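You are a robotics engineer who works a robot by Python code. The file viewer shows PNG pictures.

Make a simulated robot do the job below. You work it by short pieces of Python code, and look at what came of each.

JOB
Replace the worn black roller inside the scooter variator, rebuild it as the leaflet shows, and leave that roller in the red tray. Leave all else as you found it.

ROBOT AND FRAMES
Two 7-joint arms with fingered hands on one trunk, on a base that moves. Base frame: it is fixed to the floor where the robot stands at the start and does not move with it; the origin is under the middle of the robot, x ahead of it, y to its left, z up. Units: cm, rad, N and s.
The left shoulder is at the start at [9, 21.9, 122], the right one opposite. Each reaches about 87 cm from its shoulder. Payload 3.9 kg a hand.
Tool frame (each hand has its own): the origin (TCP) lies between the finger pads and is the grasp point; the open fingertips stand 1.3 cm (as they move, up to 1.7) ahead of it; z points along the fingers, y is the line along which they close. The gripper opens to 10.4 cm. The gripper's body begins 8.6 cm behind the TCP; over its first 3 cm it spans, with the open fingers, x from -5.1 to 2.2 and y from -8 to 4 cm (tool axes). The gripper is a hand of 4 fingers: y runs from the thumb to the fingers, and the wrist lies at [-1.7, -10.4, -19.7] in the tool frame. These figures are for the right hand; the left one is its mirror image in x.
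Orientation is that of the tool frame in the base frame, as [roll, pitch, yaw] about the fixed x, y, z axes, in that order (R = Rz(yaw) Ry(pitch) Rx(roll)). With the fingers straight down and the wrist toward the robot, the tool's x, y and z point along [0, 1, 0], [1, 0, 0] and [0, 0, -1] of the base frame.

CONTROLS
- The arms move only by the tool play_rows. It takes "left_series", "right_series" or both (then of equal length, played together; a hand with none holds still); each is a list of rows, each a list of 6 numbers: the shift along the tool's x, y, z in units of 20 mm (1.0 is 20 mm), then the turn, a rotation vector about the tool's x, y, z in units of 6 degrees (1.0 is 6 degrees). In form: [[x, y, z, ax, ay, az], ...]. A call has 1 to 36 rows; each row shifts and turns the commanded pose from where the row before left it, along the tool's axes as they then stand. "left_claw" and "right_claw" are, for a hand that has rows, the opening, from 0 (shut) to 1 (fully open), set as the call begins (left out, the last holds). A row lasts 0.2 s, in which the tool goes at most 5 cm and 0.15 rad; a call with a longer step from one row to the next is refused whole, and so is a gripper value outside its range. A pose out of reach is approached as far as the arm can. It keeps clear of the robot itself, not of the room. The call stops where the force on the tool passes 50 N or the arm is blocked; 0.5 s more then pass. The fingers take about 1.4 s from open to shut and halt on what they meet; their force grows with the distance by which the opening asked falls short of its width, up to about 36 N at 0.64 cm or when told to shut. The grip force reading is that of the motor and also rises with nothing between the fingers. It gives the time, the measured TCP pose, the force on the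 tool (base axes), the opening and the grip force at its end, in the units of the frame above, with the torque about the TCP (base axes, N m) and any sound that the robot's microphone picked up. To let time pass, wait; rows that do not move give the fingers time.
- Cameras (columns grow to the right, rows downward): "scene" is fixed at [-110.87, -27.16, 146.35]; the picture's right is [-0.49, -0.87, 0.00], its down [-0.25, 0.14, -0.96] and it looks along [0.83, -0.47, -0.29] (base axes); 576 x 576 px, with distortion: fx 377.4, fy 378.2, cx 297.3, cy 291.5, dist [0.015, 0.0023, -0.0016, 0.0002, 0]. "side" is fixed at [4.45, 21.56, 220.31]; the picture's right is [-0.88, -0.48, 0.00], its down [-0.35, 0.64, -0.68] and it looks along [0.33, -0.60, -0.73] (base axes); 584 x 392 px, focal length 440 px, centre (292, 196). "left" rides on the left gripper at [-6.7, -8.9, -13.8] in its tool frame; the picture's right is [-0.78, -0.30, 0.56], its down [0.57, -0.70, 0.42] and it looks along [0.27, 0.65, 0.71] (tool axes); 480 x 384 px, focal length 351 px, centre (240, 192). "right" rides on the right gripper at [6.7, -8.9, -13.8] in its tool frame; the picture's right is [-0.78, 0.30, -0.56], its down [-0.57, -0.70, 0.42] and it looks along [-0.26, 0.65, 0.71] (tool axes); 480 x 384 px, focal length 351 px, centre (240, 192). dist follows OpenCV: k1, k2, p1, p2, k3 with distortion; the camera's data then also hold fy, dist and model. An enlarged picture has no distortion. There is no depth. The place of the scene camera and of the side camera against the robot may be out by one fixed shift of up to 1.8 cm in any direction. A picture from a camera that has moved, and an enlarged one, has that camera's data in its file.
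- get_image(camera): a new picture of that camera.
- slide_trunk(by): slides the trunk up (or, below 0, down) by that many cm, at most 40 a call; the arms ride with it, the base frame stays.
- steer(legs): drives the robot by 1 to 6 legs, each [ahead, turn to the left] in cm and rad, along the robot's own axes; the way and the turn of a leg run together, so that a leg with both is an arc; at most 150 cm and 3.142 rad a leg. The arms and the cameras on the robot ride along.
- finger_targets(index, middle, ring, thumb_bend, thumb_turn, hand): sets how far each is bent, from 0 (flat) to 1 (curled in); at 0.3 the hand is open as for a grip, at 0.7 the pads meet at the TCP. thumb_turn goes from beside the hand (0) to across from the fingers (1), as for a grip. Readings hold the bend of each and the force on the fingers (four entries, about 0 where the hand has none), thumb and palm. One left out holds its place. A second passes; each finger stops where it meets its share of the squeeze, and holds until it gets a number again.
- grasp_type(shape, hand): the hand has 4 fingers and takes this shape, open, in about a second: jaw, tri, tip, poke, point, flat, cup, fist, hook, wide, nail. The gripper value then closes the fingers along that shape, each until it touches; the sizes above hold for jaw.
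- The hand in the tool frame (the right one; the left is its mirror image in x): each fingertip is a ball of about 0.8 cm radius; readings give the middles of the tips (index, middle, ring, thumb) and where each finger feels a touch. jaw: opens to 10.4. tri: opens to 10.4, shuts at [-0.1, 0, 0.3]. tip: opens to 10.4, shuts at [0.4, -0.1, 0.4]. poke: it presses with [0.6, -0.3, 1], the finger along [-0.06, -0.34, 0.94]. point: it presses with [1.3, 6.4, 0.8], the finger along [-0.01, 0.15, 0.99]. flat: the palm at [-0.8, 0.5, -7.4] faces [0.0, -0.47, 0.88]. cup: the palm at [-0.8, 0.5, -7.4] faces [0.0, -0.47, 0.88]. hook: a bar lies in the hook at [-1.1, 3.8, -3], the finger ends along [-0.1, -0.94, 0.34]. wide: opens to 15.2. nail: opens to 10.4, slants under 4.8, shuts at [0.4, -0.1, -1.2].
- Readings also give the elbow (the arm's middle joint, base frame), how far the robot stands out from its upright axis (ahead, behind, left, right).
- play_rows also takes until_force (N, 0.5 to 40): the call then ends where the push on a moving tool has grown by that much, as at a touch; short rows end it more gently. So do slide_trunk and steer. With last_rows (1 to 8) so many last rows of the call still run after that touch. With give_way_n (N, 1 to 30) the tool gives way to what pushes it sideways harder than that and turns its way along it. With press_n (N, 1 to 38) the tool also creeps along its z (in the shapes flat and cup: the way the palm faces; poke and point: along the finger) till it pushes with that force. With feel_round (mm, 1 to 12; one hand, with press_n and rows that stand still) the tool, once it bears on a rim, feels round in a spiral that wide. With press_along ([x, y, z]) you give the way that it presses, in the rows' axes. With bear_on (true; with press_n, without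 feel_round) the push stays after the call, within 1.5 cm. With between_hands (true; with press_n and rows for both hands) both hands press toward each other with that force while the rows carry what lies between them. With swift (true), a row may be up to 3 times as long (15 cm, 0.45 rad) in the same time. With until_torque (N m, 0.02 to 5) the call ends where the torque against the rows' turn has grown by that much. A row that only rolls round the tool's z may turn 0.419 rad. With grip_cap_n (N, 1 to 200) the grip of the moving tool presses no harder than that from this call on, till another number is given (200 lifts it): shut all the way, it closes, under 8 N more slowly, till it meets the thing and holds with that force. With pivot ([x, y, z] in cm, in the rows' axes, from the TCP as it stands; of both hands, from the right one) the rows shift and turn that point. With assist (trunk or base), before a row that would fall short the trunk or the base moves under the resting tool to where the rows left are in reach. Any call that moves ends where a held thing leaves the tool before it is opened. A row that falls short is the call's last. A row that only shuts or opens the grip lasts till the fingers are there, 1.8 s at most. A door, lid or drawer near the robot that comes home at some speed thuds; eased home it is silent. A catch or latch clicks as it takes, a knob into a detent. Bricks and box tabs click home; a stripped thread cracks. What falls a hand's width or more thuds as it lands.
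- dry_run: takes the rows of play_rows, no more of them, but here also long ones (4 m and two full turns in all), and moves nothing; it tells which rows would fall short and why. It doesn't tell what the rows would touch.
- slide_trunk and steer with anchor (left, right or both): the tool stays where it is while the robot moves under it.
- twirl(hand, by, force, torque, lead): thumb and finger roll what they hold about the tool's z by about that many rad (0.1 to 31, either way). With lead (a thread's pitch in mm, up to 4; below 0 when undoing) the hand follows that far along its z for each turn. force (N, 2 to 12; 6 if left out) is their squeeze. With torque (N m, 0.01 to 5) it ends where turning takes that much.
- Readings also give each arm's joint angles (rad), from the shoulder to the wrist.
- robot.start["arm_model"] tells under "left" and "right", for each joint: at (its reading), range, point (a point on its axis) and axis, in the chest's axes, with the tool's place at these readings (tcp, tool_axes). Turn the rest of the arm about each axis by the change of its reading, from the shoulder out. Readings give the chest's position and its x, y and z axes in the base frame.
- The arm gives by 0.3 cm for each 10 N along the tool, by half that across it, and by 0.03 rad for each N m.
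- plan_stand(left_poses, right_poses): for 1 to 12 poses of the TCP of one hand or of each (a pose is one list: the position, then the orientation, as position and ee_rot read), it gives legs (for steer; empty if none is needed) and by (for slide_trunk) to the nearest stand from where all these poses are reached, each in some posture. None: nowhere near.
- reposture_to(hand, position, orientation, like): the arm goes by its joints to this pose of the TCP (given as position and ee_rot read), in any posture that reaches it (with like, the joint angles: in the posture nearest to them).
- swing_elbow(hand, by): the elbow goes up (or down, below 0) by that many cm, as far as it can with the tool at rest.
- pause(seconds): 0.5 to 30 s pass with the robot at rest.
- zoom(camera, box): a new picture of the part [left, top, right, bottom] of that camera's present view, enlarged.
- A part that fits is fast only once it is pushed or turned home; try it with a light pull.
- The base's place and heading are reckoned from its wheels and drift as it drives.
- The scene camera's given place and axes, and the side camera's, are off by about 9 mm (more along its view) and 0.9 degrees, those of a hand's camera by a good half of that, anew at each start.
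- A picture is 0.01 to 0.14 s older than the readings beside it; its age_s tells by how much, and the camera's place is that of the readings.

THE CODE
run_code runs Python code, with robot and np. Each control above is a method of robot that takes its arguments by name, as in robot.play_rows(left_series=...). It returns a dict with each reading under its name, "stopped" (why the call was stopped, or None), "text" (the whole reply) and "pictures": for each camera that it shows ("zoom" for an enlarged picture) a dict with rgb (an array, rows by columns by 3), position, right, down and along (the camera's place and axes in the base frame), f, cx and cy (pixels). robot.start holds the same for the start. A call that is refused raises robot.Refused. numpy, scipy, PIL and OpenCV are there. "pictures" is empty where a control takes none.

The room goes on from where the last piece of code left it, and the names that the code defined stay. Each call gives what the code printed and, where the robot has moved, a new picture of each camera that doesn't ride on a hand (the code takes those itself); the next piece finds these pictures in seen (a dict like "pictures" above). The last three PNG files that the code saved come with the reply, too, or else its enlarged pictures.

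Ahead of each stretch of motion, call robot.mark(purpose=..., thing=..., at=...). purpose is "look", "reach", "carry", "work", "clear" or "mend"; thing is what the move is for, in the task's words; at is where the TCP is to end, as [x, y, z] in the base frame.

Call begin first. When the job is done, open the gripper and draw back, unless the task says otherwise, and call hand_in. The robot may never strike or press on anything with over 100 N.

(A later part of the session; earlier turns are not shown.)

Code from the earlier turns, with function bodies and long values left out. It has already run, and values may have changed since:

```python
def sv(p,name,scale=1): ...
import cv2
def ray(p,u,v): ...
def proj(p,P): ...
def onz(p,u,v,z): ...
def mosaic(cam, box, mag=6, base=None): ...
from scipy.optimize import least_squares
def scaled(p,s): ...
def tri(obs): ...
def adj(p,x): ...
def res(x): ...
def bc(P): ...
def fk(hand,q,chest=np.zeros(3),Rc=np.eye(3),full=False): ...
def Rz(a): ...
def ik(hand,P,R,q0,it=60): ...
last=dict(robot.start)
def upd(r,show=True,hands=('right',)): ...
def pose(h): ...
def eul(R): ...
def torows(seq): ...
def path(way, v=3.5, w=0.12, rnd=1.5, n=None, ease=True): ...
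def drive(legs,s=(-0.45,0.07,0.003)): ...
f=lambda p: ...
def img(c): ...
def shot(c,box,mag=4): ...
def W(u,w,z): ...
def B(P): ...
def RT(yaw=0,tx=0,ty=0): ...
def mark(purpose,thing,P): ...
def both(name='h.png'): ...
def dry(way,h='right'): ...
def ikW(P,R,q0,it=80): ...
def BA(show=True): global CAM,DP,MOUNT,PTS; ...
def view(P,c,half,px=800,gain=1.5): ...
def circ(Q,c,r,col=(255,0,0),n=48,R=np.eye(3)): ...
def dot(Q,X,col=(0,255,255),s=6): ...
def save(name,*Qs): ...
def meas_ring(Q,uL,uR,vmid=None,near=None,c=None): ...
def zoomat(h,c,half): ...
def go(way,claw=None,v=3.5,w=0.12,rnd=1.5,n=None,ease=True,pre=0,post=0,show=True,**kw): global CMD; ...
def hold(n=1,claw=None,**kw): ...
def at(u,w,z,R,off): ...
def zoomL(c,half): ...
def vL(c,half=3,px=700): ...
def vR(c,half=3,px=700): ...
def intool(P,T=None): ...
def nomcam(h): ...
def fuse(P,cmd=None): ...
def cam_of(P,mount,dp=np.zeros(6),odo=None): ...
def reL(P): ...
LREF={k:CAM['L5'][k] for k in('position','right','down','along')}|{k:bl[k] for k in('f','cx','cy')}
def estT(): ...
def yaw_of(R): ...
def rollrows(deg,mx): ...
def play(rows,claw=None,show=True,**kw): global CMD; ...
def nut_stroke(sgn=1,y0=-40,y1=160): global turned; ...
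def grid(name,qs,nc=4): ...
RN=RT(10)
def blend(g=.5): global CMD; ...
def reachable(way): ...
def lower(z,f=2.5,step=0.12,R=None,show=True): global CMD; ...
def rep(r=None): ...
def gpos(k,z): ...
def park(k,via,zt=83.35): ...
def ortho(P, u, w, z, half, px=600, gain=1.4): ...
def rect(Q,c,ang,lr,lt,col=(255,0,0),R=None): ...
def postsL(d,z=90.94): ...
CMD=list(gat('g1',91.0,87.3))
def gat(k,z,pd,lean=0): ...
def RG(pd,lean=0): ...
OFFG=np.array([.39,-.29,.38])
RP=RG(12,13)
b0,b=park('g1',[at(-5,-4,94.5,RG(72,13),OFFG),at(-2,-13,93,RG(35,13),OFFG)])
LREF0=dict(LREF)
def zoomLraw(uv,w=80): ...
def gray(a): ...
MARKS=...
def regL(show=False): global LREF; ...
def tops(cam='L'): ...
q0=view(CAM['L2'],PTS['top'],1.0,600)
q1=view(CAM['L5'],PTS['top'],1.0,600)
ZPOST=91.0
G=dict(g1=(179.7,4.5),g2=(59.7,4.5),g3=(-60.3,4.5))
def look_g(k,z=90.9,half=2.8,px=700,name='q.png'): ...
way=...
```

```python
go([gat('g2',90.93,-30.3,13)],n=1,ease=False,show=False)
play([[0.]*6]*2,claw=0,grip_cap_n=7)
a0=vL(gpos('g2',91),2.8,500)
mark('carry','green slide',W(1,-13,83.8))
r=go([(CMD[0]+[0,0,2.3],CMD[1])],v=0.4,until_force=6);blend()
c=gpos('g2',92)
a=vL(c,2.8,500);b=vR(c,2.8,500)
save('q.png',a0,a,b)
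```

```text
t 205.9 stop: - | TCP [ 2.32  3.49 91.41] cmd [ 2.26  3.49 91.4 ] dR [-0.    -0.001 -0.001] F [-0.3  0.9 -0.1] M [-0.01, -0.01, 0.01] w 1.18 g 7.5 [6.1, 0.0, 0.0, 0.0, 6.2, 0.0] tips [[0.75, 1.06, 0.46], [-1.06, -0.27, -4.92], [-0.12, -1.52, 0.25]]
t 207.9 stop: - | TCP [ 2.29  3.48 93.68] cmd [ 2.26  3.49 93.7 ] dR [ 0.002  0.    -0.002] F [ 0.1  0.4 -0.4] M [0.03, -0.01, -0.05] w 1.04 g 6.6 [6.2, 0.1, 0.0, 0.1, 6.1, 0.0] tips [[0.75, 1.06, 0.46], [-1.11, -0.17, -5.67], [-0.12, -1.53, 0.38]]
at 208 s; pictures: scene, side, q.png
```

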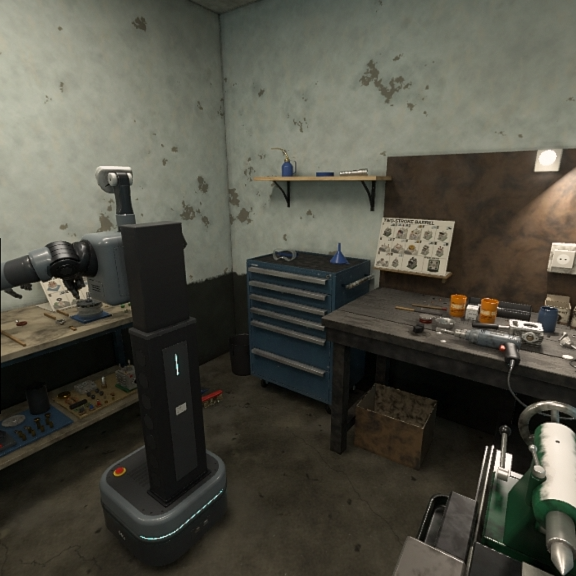

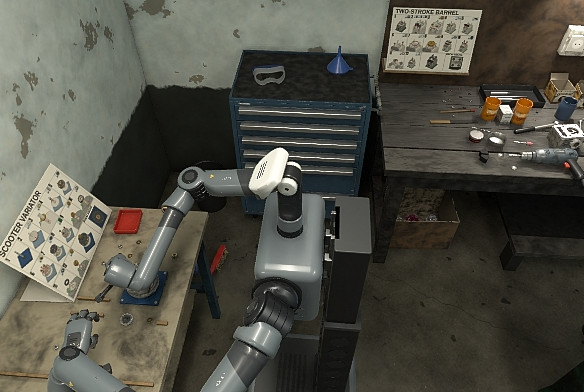

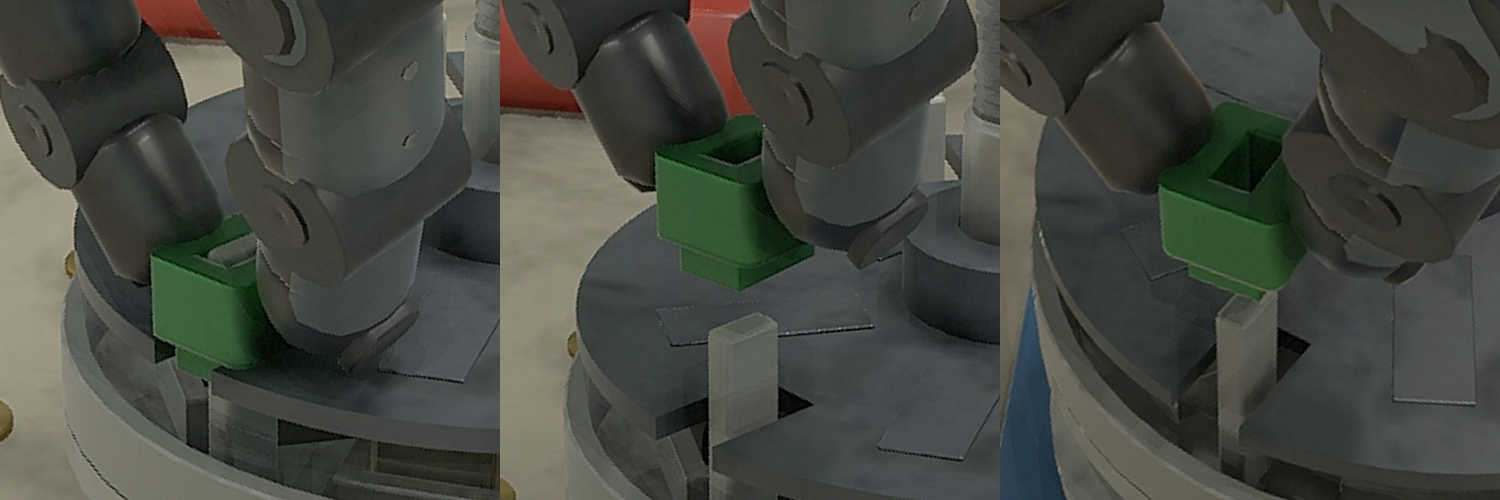

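```python
P2=B(CMD[0]+CMD[1]@OFFG)
b0,b=park('g2',[at(2.4,4,97,RG(-28,13),OFFG),at(2.5,-5,97.3,RG(-8,13),OFFG),at(1.2,-12,93,RP,OFFG)])
go([at(1,-13,88,RP,OFFG),(W(0.5,-11.5,95),RT(5)),(W(0,-8,97.5),RN)],v=3.5,show=False)
mark('reach','ramp plate',W(0,0,91.4))
upd(robot.grasp_type(shape='tri',hand='right'),False)
go([(W(0,0,97.5),RN),(W(0,0,95.5),RN)],v=3,claw=0.4,pre=0);blend(.7)
go([(W(0,0,91.75),RN)],v=1.5,until_force=3);blend()
regL();a=vL(W(0,0,91),3.5,500);b2=vR(W(0,0,91),3.5,500)
for q in(a,b2):circ(q,W(0,0,91.05),1.35)
save('q.png',b,a,b2)
```

```text
t 210.8 stop: - | TCP [  1.43 -13.33  84.34] cmd [  1.26 -13.3   84.37] dR [-0.001 -0.001 -0.002] F [ 0.8 -0.3 -0.8] M [-0.01, -0.01, -0.02] w 1.03 g 6.6 [6.2, 0.1, 0.0, 0.0, 6.0, 0.1] tips [[0.75, 1.06, 0.46], [-1.11, -0.17, -5.67], [-0.12, -1.53, 0.38]]
t 212.8 stop: stopped in row 8 (right hand): the force on the tool changed by as much as  | TCP [  1.24 -13.25  83.85] cmd [  1.38 -13.32  83.85] dR [-0.    -0.    -0.001] F [-0.8 -0.6  1.6] M [0.03, 0.0, 0.02] w 1.03 g 6.8 [6.4, 0.0, 0.0, 0.0, 6.6, 0.1] tips [[0.75, 1.06, 0.46], [-1.11, -0.17, -5.67], [-0.12, -1.53, 0.38]]
t 214.3 stop: - | TCP [  1.25 -13.26  83.81] cmd [  1.38 -13.32  83.85] dR [-0.    -0.    -0.001] F [ 0.2 -0.4 -0.3] M [0.0, 0.02, 0.01] w 2.65 g 0.1 [0.1, 0.0, 0.0, 0.0, 0.0, 0.0] tips [[0.84, 2.02, 0.36], [-1.17, -0.36, -4.63], [0.0, -2.3, 0.32]]
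t 218.8 stop: - | TCP [-0.14 -0.09 95.45] cmd [-0.  -0.  95.5] dR [-0.    -0.     0.006] F [0.1 0.2 0.3] M [0.01, -0.05, -0.04] w 4.17 g 0.0 [0.0, 0.1, 0.0, 0.0, 0.0, 0.1] tips [[0.87, 2.8, 0.39], [-1.16, 2.92, 0.32], [-0.01, -2.96, 0.24]]
t 220.7 stop: - | TCP [-0.03  0.06 91.73] cmd [ 0.    0.   91.75] dR [-0.001 -0.    -0.003] F [-0.   0.1 -0.1] M [-0.01, 0.0, 0.0] w 4.11 g 0.1 [0.0, 0.1, 0.1, 0.0, 0.0, 0.0] tips [[0.87, 2.8, 0.39], [-1.16, 2.92, 0.32], [-0.01, -2.96, 0.24]]
at 221 s; pictures: scene, side, q.png
```

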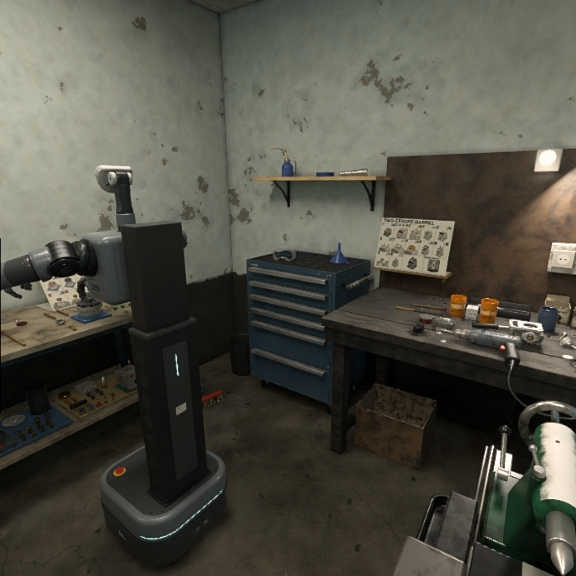

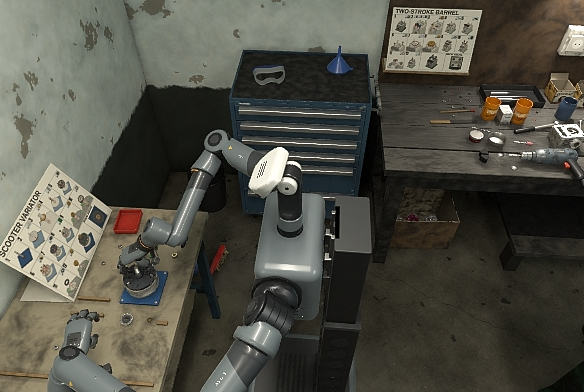

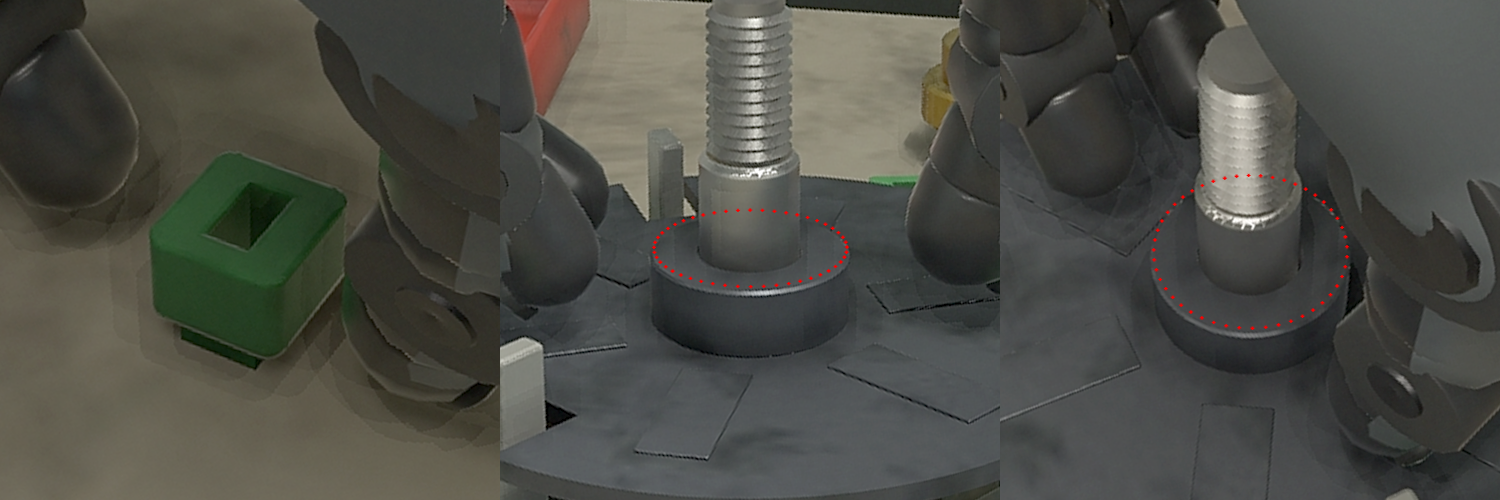

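```python
lower(91.25,f=1.5,step=0.1)
play([[0.]*6]*2,claw=0,grip_cap_n=14)
PLGRIP=estT()
regL();a0=vL(W(0,0,90.5),6,700)
mark('carry','ramp plate',W(15.9,9,85))
f0=np.array(robot.pause(seconds=0.5)['right_mean force']) if False else None
r=go([(W(0,0,93.2),RN)],v=0.4,until_force=8,post=2);blend();print(last.get('right_mean force'))
regL();a=vL(W(0,0,90.5),6,700)
save('q.png',a0,a)
```

```text
t 222.1 stop: - | TCP [-0.03  0.07 91.26] cmd [-0.02  0.03 91.25] dR [ 0.     0.    -0.001] F [0.3 0.7 1.4] M [-0.04, 0.02, -0.02] w 4.11 g 0.0 [0.0, 0.0, 0.1, 0.0, 0.7, 0.1] tips [[0.87, 2.8, 0.39], [-1.16, 2.92, 0.32], [-0.01, -2.96, 0.24]]
t 223.6 stop: - | TCP [-0.03  0.1  91.28] cmd [-0.02  0.03 91.25] dR [ 0.     0.    -0.001] F [0.2 0.6 1.6] M [0.03, -0.01, -0.03] w 1.91 g 10.2 [8.0, 3.9, 0.1, 0.0, 9.6, 0.1] tips [[0.82, 1.68, 0.38], [-1.08, 1.72, 0.39], [-0.13, -1.98, 0.28]]
t 225.5 stop: - | TCP [-0.14  0.08 93.13] cmd [ 0.   0.  93.2] dR [ 0.002  0.002 -0.003] F [-2.4  0.4 -2.9] M [0.02, -0.01, 0.01] w 0.63 g 13.9 [7.1, 2.8, 0.1, 0.0, 10.4, 0.0] tips [[0.8, 0.99, 0.34], [-1.09, 0.57, 0.08], [0.09, -0.95, 0.24]]
[-3.03, -1.4, -3.21]
at 226 s; pictures: scene, side, q.png
```

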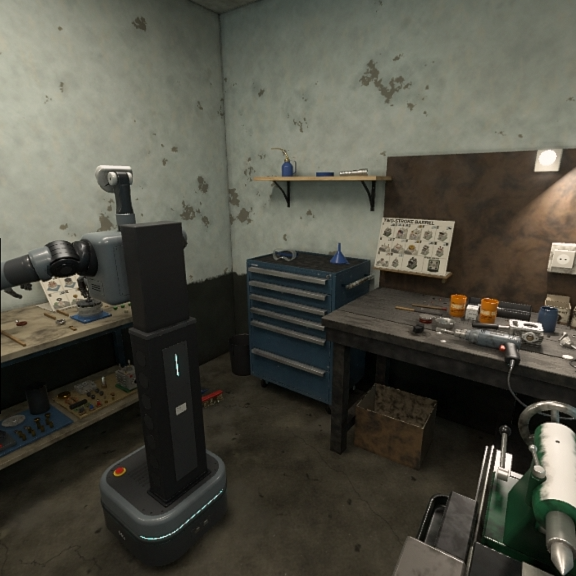

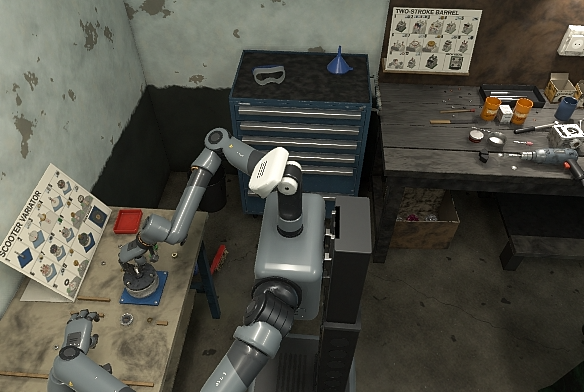

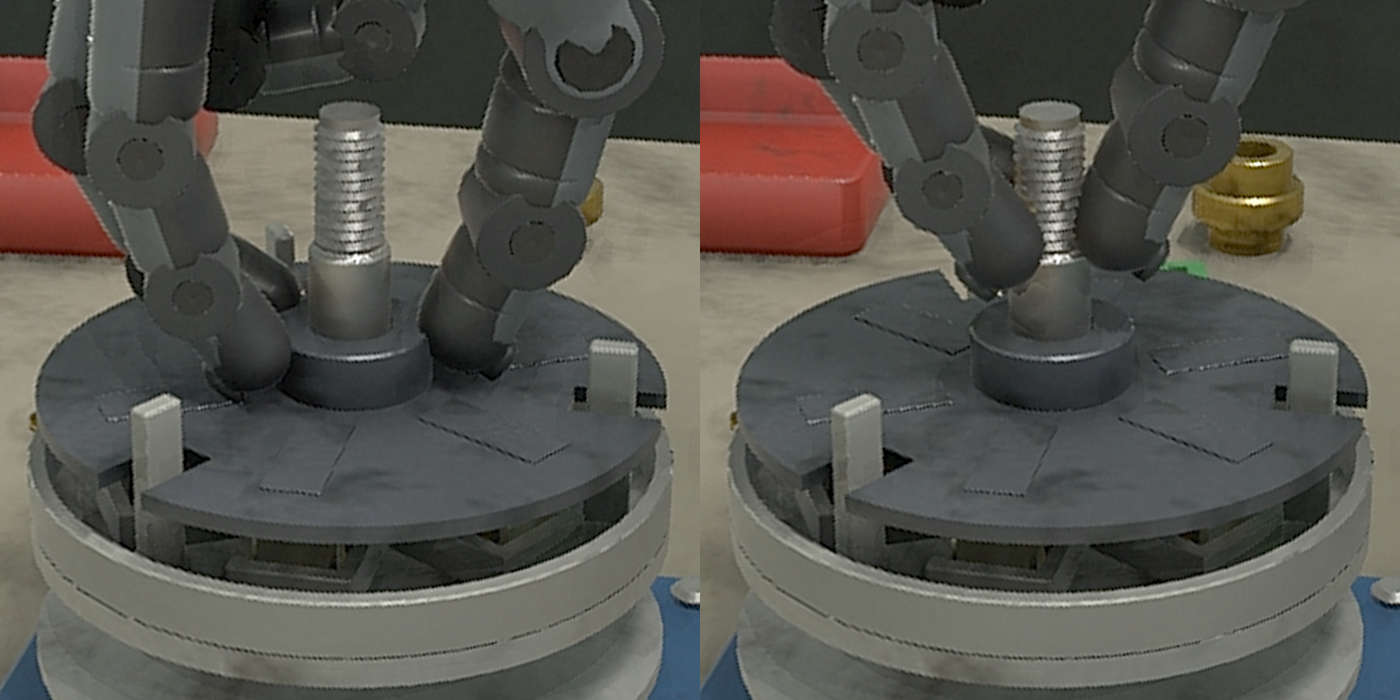

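```python
CMD=[W(0,0,93.2),RN]
mark('mend','ramp plate',W(0,0,89))
r=upd(robot.grasp_type(shape='wide',hand='right'),False);print(r['right_fingertips'],r['right_bend'])
RW=RT(28)
go([(W(0,0,91.8),RW)],v=1.5,claw=0.8,post=1);blend(.7);print(last['right_fingertips'],last['right_bend'])
regL();a=vL(W(0,0,92),9,900);P,R=estT()
for i in range(4):dot(a,P+R@last['right_fingertips'][i])
circ(a,W(0,0,90.05),5.4);circ(a,W(0,0,88.85),5.5,(255,255,0))
save('q.png',a)
```

```text
[[1.49, 8.07, -1.3], [-1.06, 7.87, -1.01], [-3.66, 7.88, -1.28], [-0.04, -7.93, -0.98]] [0.15, 0.19, 0.17, 0.0, 0.96]
t 228.2 stop: - | TCP [-0.12 -0.12 91.81] cmd [ 0.   0.  91.8] dR [ 0.003  0.004 -0.001] F [ 0.7 -0.4 -0.1] M [0.0, -0.03, 0.0] w 12.21 g 0.1 [0.1, 0.0, 0.0, 0.0, 0.0, 0.0] tips [[1.24, 6.52, -0.16], [-1.1, 6.69, -0.19], [0.05, -6.38, -0.19]]
[[1.24, 6.52, -0.16], [-1.1, 6.69, -0.19], [-3.52, 6.78, -0.53], [0.05, -6.38, -0.19]] [0.28, 0.26, 0.24, 0.02, 0.97]
at 228 s; pictures: scene, side, q.png
```

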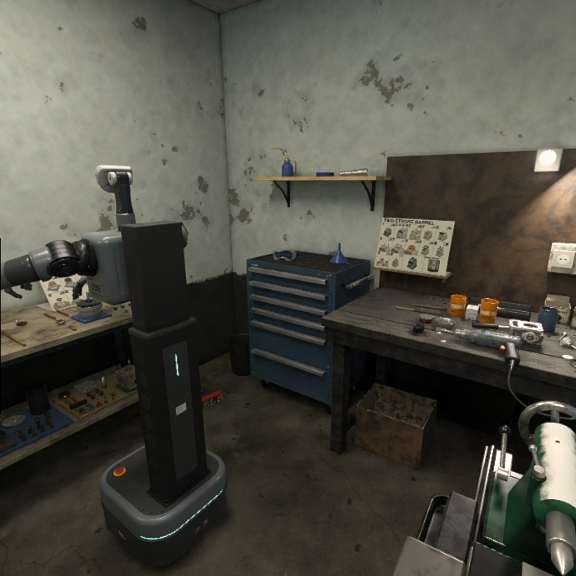

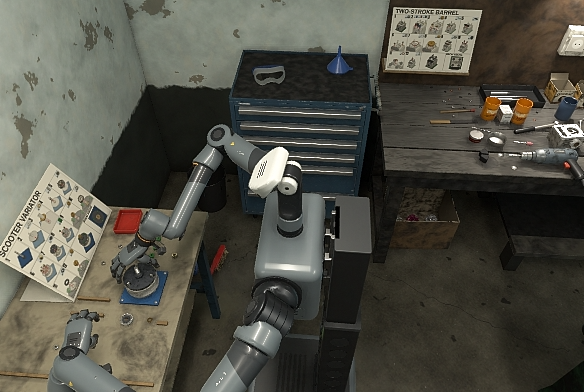

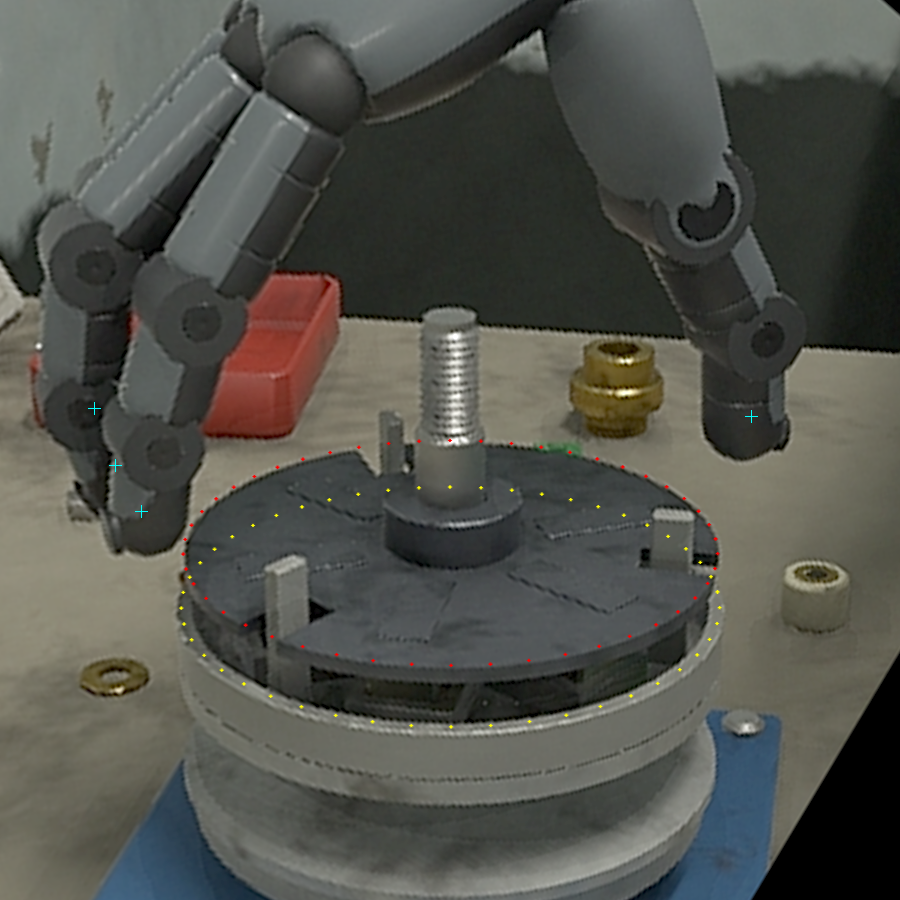

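```python
OFFP=np.array([-.55,.1,0])
go([at(0,0,91.6,RW,OFFP),at(0,0,89.85,RW,OFFP)],v=.8,claw=0.86,rnd=.3,until_force=3);blend()
play([[0.]*6]*2,claw=0,grip_cap_n=15);print(last['right_fingertips'],[l for l in last['text'].split('\n') if 'right_touch' in l])
regL();a0=vL(W(0,0,90.5),7.5,800);PLGRIP=estT();save('q.png',a0)
```

```text
t 229.6 stop: - | TCP [-0.24  0.5  89.87] cmd [-0.35  0.44 89.85] dR [ 0.001 -0.008 -0.002] F [ 0.6 -1.4 -0.4] M [0.0, -0.04, -0.01] w 12.85 g 0.0 [0.0, 0.1, 0.1, 0.1, 0.1, 0.0] tips [[1.43, 7.15, -0.53], [-1.05, 7.31, -0.45], [0.0, -7.18, -0.47]]
t 231.7 stop: - | TCP [-0.29  0.68 90.25] cmd [-0.29  0.47 89.86] dR [ 0.002 -0.004  0.   ] F [0.9 2.7 5.8] M [-0.12, 0.09, 0.01] w 11.84 g 14.6 [8.2, 4.4, 0.7, 0.1, 10.6, 0.0] tips [[1.22, 5.61, 0.39], [-1.1, 5.74, 0.37], [0.03, -5.68, 0.08]]
[[1.22, 5.61, 0.39], [-1.1, 5.74, 0.37], [-3.38, 5.25, 0.16], [0.03, -5.68, 0.08]] ['right_touch: [[0.99, 4.98, -0.11], [-1.07, 5.2, 0.19], [-3.21, 4.74, 0.11], [-0.05, -5.31, 0.51]]']
at 232 s; pictures: scene, side, q.png
```

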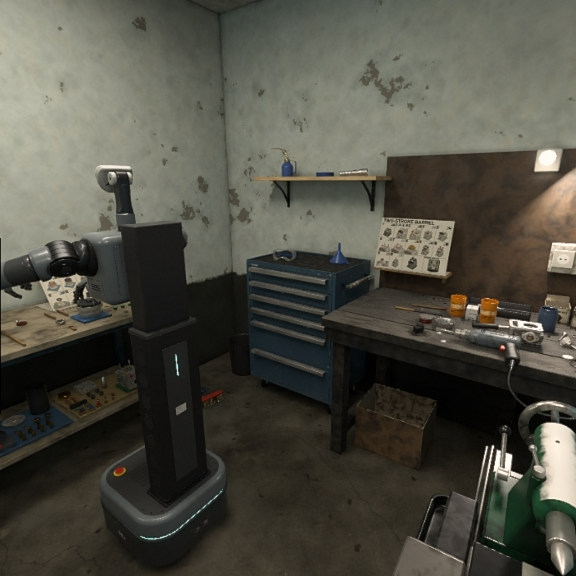

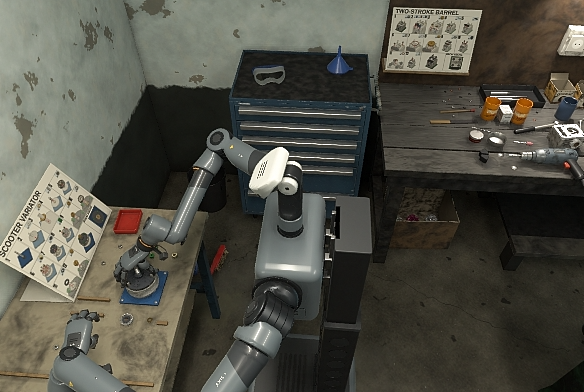

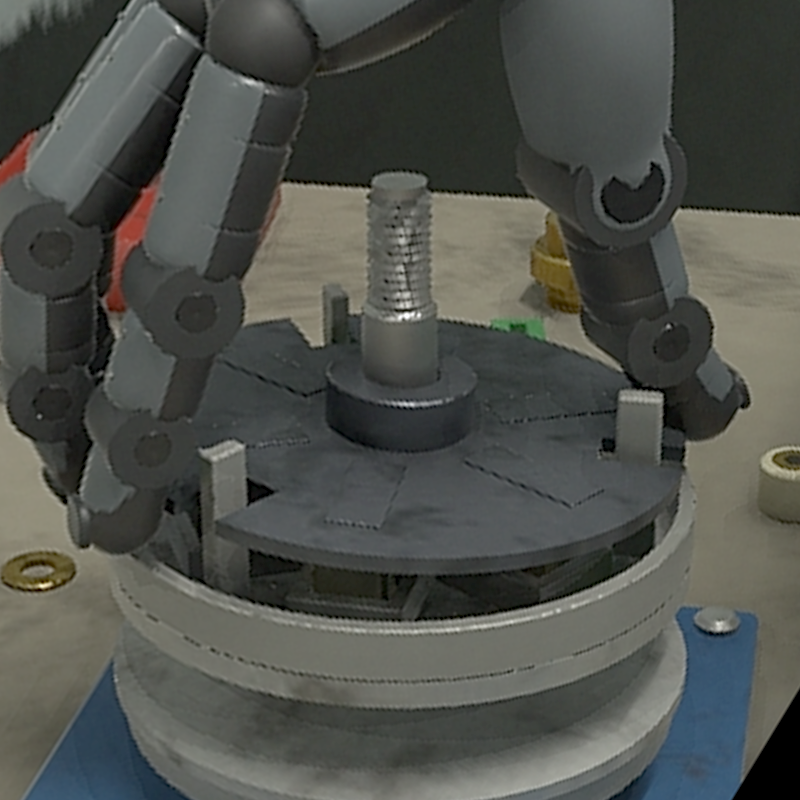

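```python
print(last['right_bend'])
CMD=list(at(0,0,89.85,RW,OFFP))
r=robot.finger_targets(index=.22,middle=.22,ring=.22,thumb_bend=.2,thumb_turn=1.0,hand='right');upd(r,False);rep(r);print(last['right_fingertips'],last['right_bend'])
regL();a=vL(W(0,0,91),9,900);P,R=estT()
for i in range(4):dot(a,P+R@last['right_fingertips'][i])
circ(a,W(0,0,90.05),5.4)
save('q.png',a)
```

```text
[0.33, 0.31, 0.35, 0.0, 0.98]
t 232.7 stop: - | TCP [-0.32  0.41 89.84] cmd [-0.35  0.44 89.85] dR [ 0.001 -0.009 -0.003] F [-0.1 -0.5 -0.1] M [0.03, -0.01, -0.02] w 12.2 g 0.0 [0.1, 0.1, 0.0, 0.1, 0.1, 0.0] tips [[1.36, 6.84, -0.08], [-1.0, 7.28, 0.08], [0.05, -6.73, -0.23]]
[[1.36, 6.84, -0.08], [-1.0, 7.28, 0.08], [-3.61, 6.91, -0.3], [0.05, -6.73, -0.23]] [0.23, 0.22, 0.23, 0.21, 0.96]
at 233 s; pictures: scene, side, q.png
```

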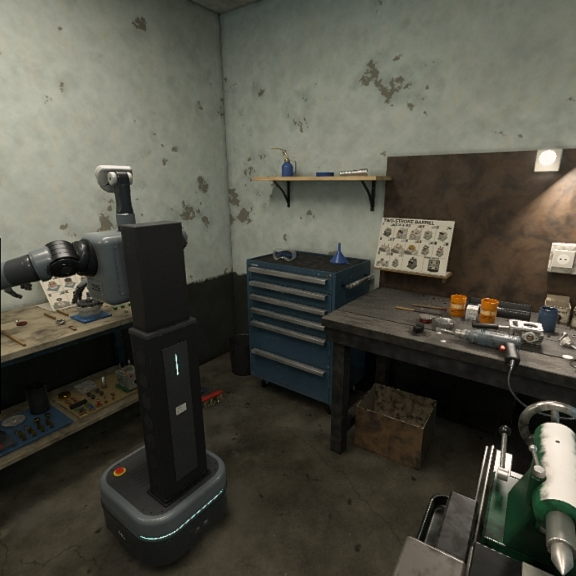

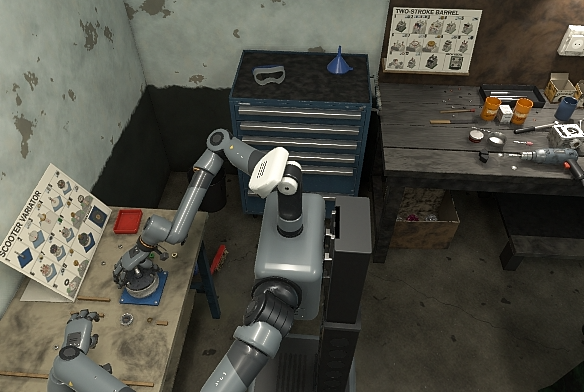

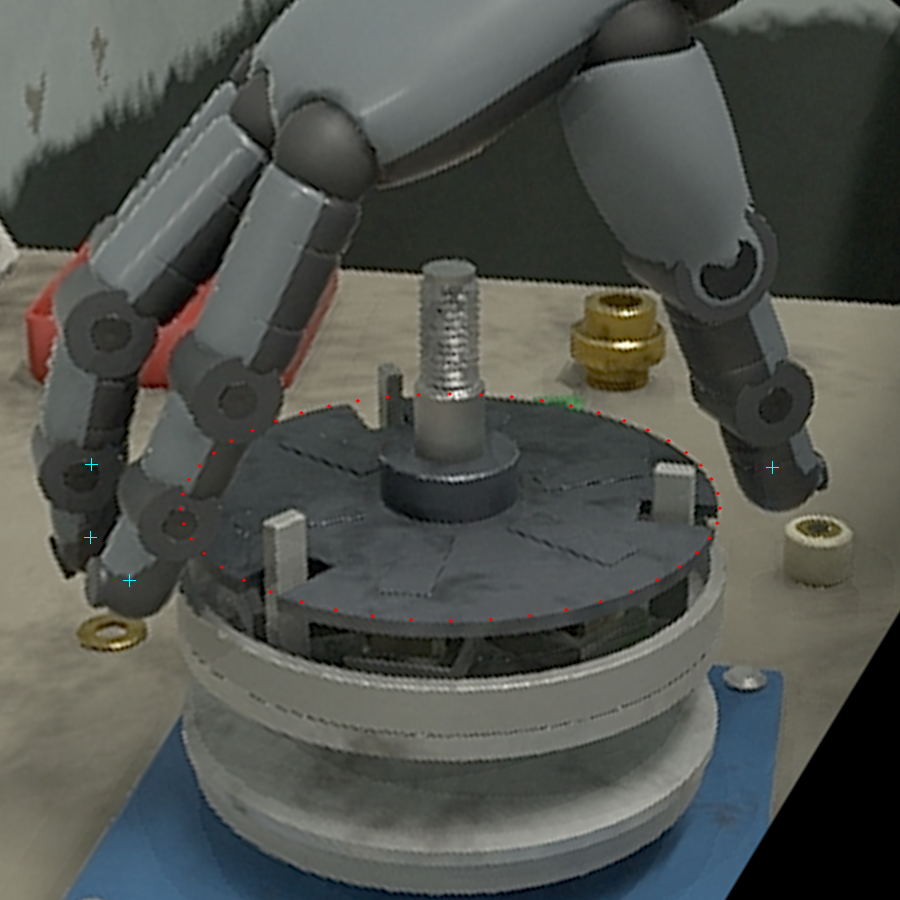

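```python
OFFM=np.array([-.05,-.1,.35])
def plate_pose(u,w,ztop,yaw,d=1.95,tx=7.6):
    R=RT(yaw,tx);return (W(u+d*np.cos(np.radians(yaw)),w+d*np.sin(np.radians(yaw)),ztop+.25)-R@OFFM,R)
go([at(0,0,91.2,RW,OFFP),plate_pose(0,0,92.0,28)],v=1.2,rnd=.6);blend(.7)
r=upd(robot.grasp_type(shape='tri',hand='right'),False)
go([plate_pose(0,0,90.45,28)],v=.8,claw=0.78,pre=1,until_force=3);blend()
regL();a=vL(W(1.5,.8,90.5),6,900);P,R=estT()
for i in (0,1,3):dot(a,P+R@last['right_fingertips'][i]);print(np.round(B(P+R@last['right_fingertips'][i]),2))
circ(a,W(0,0,90.05),5.4)
save('q.png',a)
```

```text
t 234.4 stop: - | TCP [ 1.97  1.09 92.66] cmd [ 1.83  1.03 92.58] dR [-0.002 -0.004  0.001] F [ 0.   0.1 -0.1] M [0.0, -0.05, -0.01] w 12.41 g 0.0 [0.1, 0.1, 0.0, 0.1, 0.0, 0.0] tips [[1.24, 6.98, -0.23], [-1.05, 7.27, 0.04], [0.05, -6.73, -0.23]]
t 237.5 stop: - | TCP [ 1.81  1.06 90.95] cmd [ 1.83  1.03 91.03] dR [0.004 0.    0.001] F [-0.6 -0.4 -0.3] M [-0.01, 0.0, 0.03] w 8.1 g 0.0 [0.1, 0.0, 0.0, 0.0, 0.0, 0.0] tips [[1.12, 4.77, 0.36], [-1.17, 4.79, 0.45], [-0.05, -4.88, 0.34]]
[ 5.41  4.25 89.97]
[ 6.5   2.24 89.87]
[-2.47 -1.28 91.24]
at 238 s; pictures: scene, side, q.png
```

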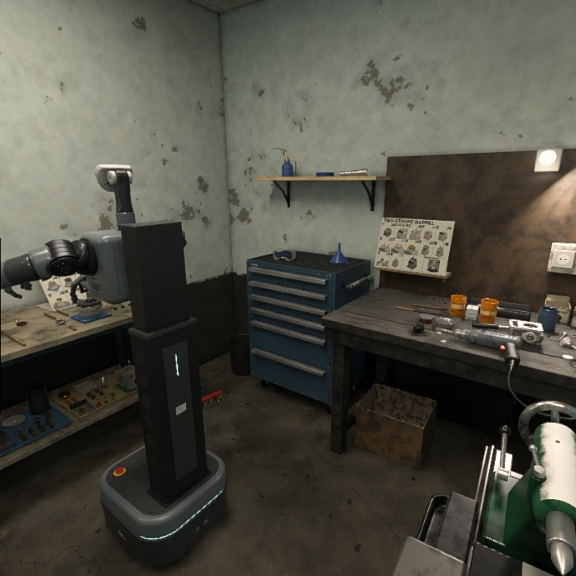

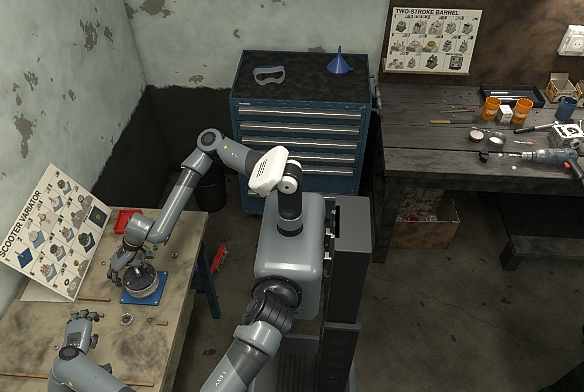

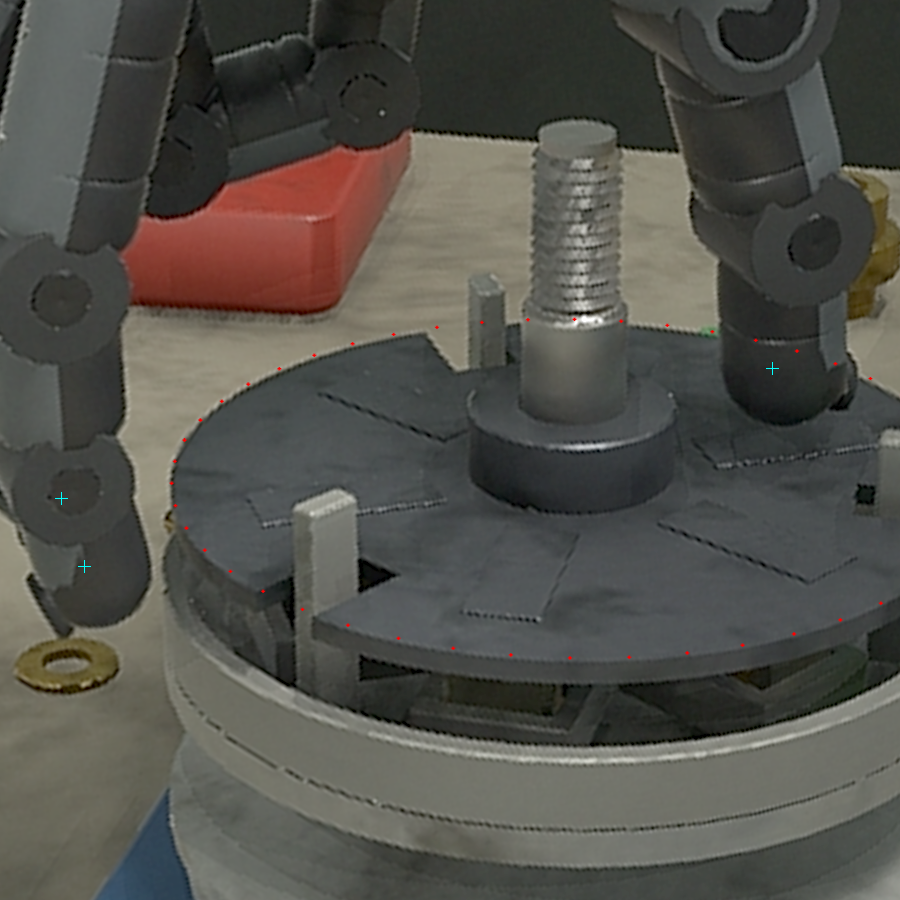

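```python
go([plate_pose(0,0,90.13,28)],n=2,ease=False,show=False)
play([[0.]*6]*2,claw=0,grip_cap_n=13);print([l for l in last['text'].split('\n') if 'right_touch' in l])
regL();a=vL(W(1.5,.8,90.5),6,900);P,R=estT()
for i in (0,1,3):dot(a,P+R@last['right_fingertips'][i]);print(np.round(B(P+R@last['right_fingertips'][i]),2))
circ(a,W(0,0,90.05),5.4)
save('q.png',a)
```

```text
t 239.9 stop: - | TCP [ 1.75  1.08 90.63] cmd [ 1.83  1.03 90.71] dR [ 0.003 -0.     0.002] F [-0.8 -0.6 -0.7] M [0.05, -0.01, 0.01] w 6.3 g 13.0 [2.8, 3.6, 0.1, 0.0, 6.9, 0.0] tips [[1.0, 4.04, 0.49], [-1.19, 4.02, 0.29], [-0.05, -3.93, 0.28]]
['right_touch: [[0.93, 3.39, 0.44], [-1.07, 3.44, 0.4], -, [0.13, -3.32, 0.2]]']
[ 4.76  3.82 89.62]
[ 5.79  1.89 89.82]
[-1.69 -0.82 90.87]
at 240 s; pictures: scene, side, q.png
```

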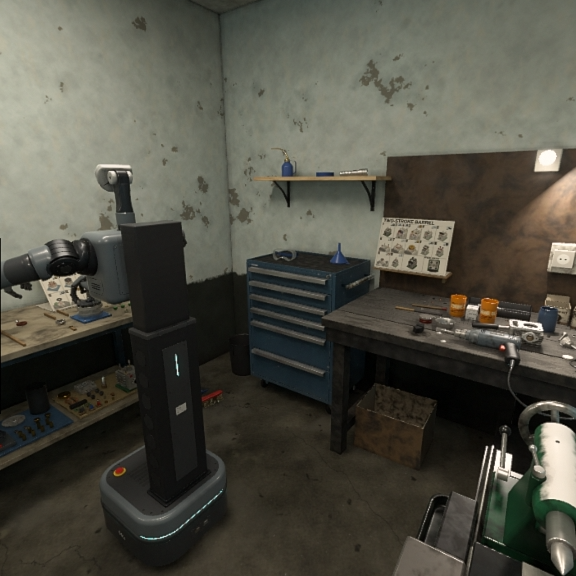

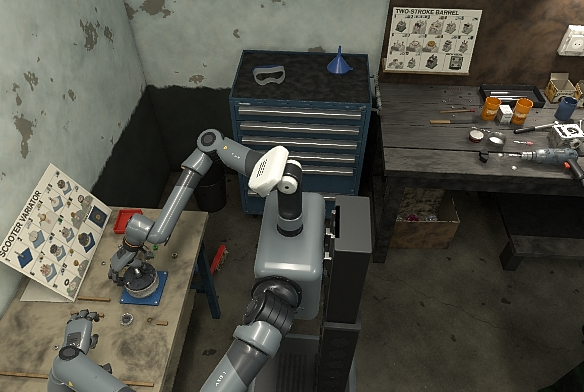

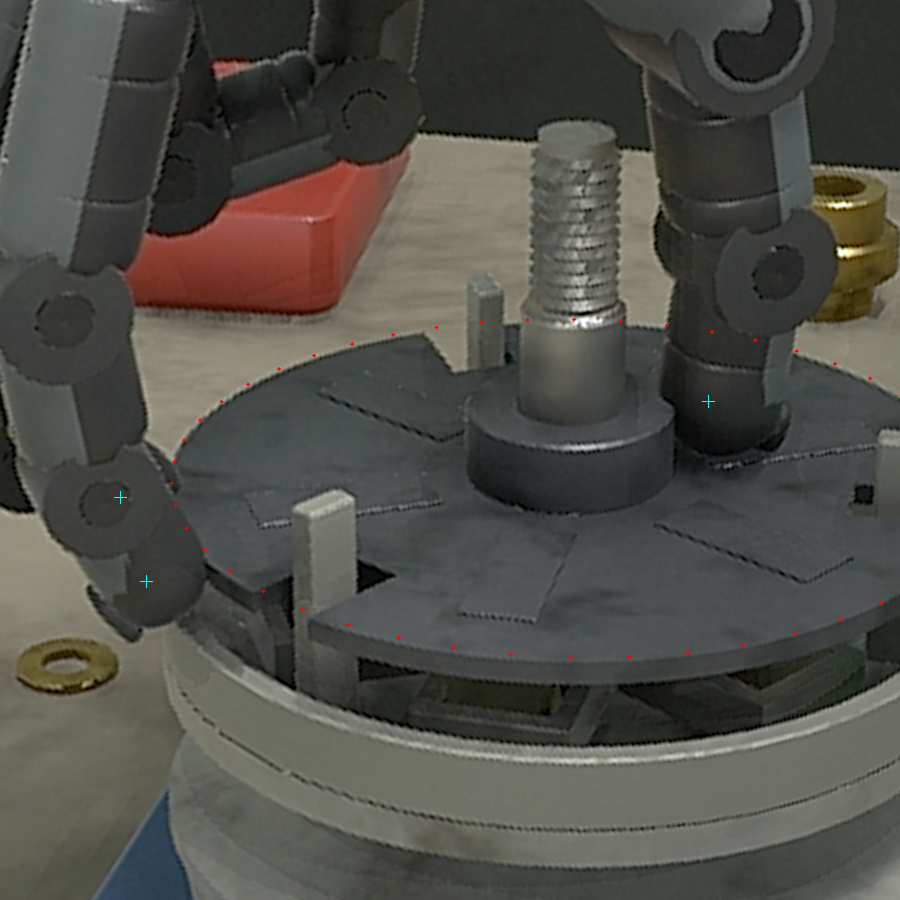

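```python
PLGRIP=estT();print(last.get('right_mean force'))
mark('carry','ramp plate',W(16.5,9,85))
r=go([plate_pose(0,0,91.6,28)],v=0.4,until_force=8,post=2);print(last.get('right_mean force'),[l for l in last['text'].split('\n') if 'right_touch' in l])
regL();a=vL(W(0.5,.3,91),6.5,900);P,R=estT()
circ(a,W(0,0,90.05+P[2]-PLGRIP[0][2]),5.4)
save('q.png',a)
```

```text
[-0.12, 0.17, 0.02]
t 241.6 stop: - | TCP [ 1.82  0.98 92.15] cmd [ 1.83  1.03 92.18] dR [ 0.005 -0.002 -0.001] F [-0.5  0.9 -2.6] M [0.05, -0.01, -0.02] w 6.2 g 12.8 [5.4, 6.2, 0.0, 0.0, 12.3, 0.0] tips [[1.03, 3.85, 0.28], [-1.09, 3.88, 0.4], [-0.05, -3.93, 0.28]]
[-1.49, -0.17, -2.52] ['right_touch: [[0.9, 3.43, 0.48], [-1.05, 3.28, 0.41], -, [0.03, -3.33, 0.26]]']
at 242 s; pictures: scene, side, q.png
```

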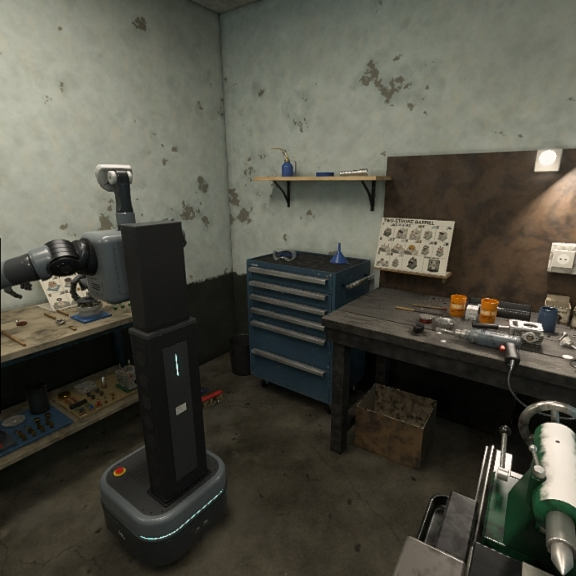

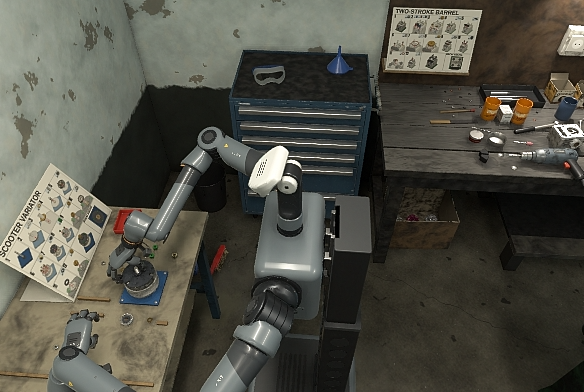

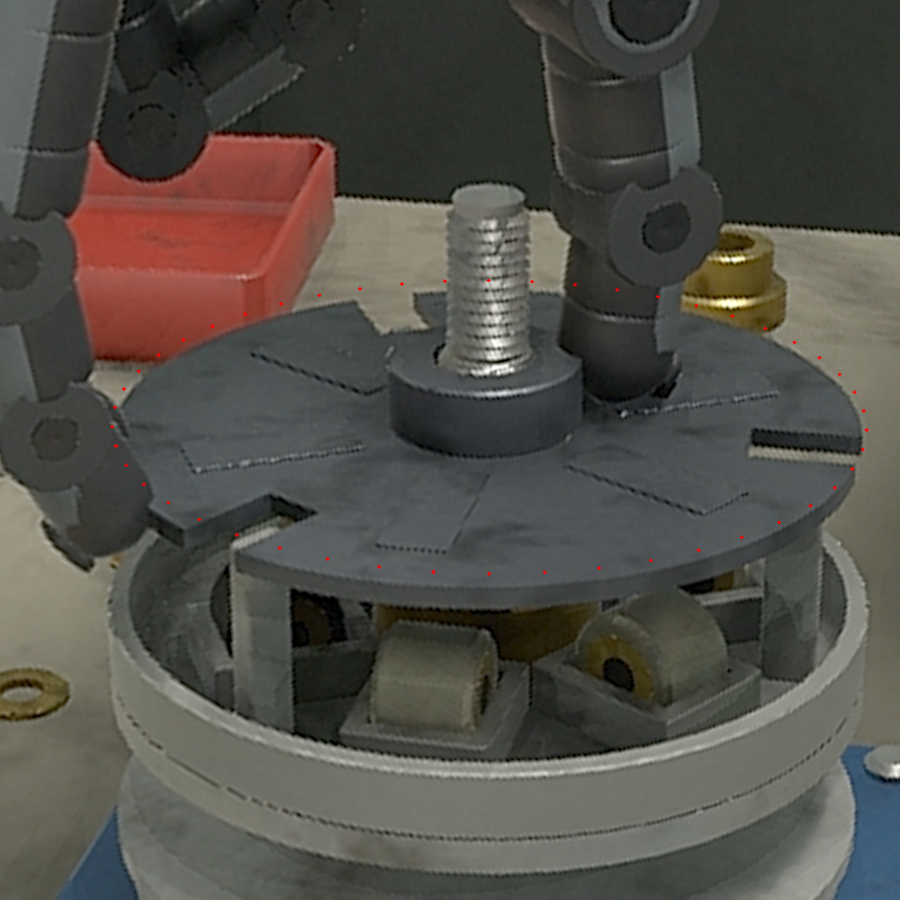

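```python
r=go([plate_pose(0,0,96.2,28)],v=0.7,until_force=6,post=2);blend();print(last.get('right_mean force'),[l for l in last['text'].split('\n') if 'right_touch' in l])
regL();a=vL(W(0.5,.3,93),7,900);P,R=estT();zp=90.05+P[2]-PLGRIP[0][2]-.15
circ(a,W(0,0,zp),5.4);circ(a,W(0,0,zp+1),1.35,n=24)
b=vR(W(0,0,zp),6,900);circ(b,W(0,0,zp),5.4);circ(b,W(0,0,zp+1),1.35,n=24)
save('q.png',a,b)
```

```text
t 244.2 stop: - | TCP [ 1.83  1.1  96.71] cmd [ 1.83  1.03 96.78] dR [ 0.005 -0.001  0.001] F [-0.4 -0.  -2.2] M [0.0, -0.04, 0.01] w 6.2 g 13.3 [5.5, 6.0, 0.0, 0.0, 11.7, 0.1] tips [[1.03, 3.85, 0.28], [-1.09, 3.88, 0.4], [-0.05, -3.93, 0.28]]
[-0.08, -0.27, -1.77] ['right_touch: [[0.89, 3.43, 0.51], [-1.12, 3.46, 0.51], -, [-0.07, -3.31, 0.21]]']
at 244 s; pictures: scene, side, q.png
```

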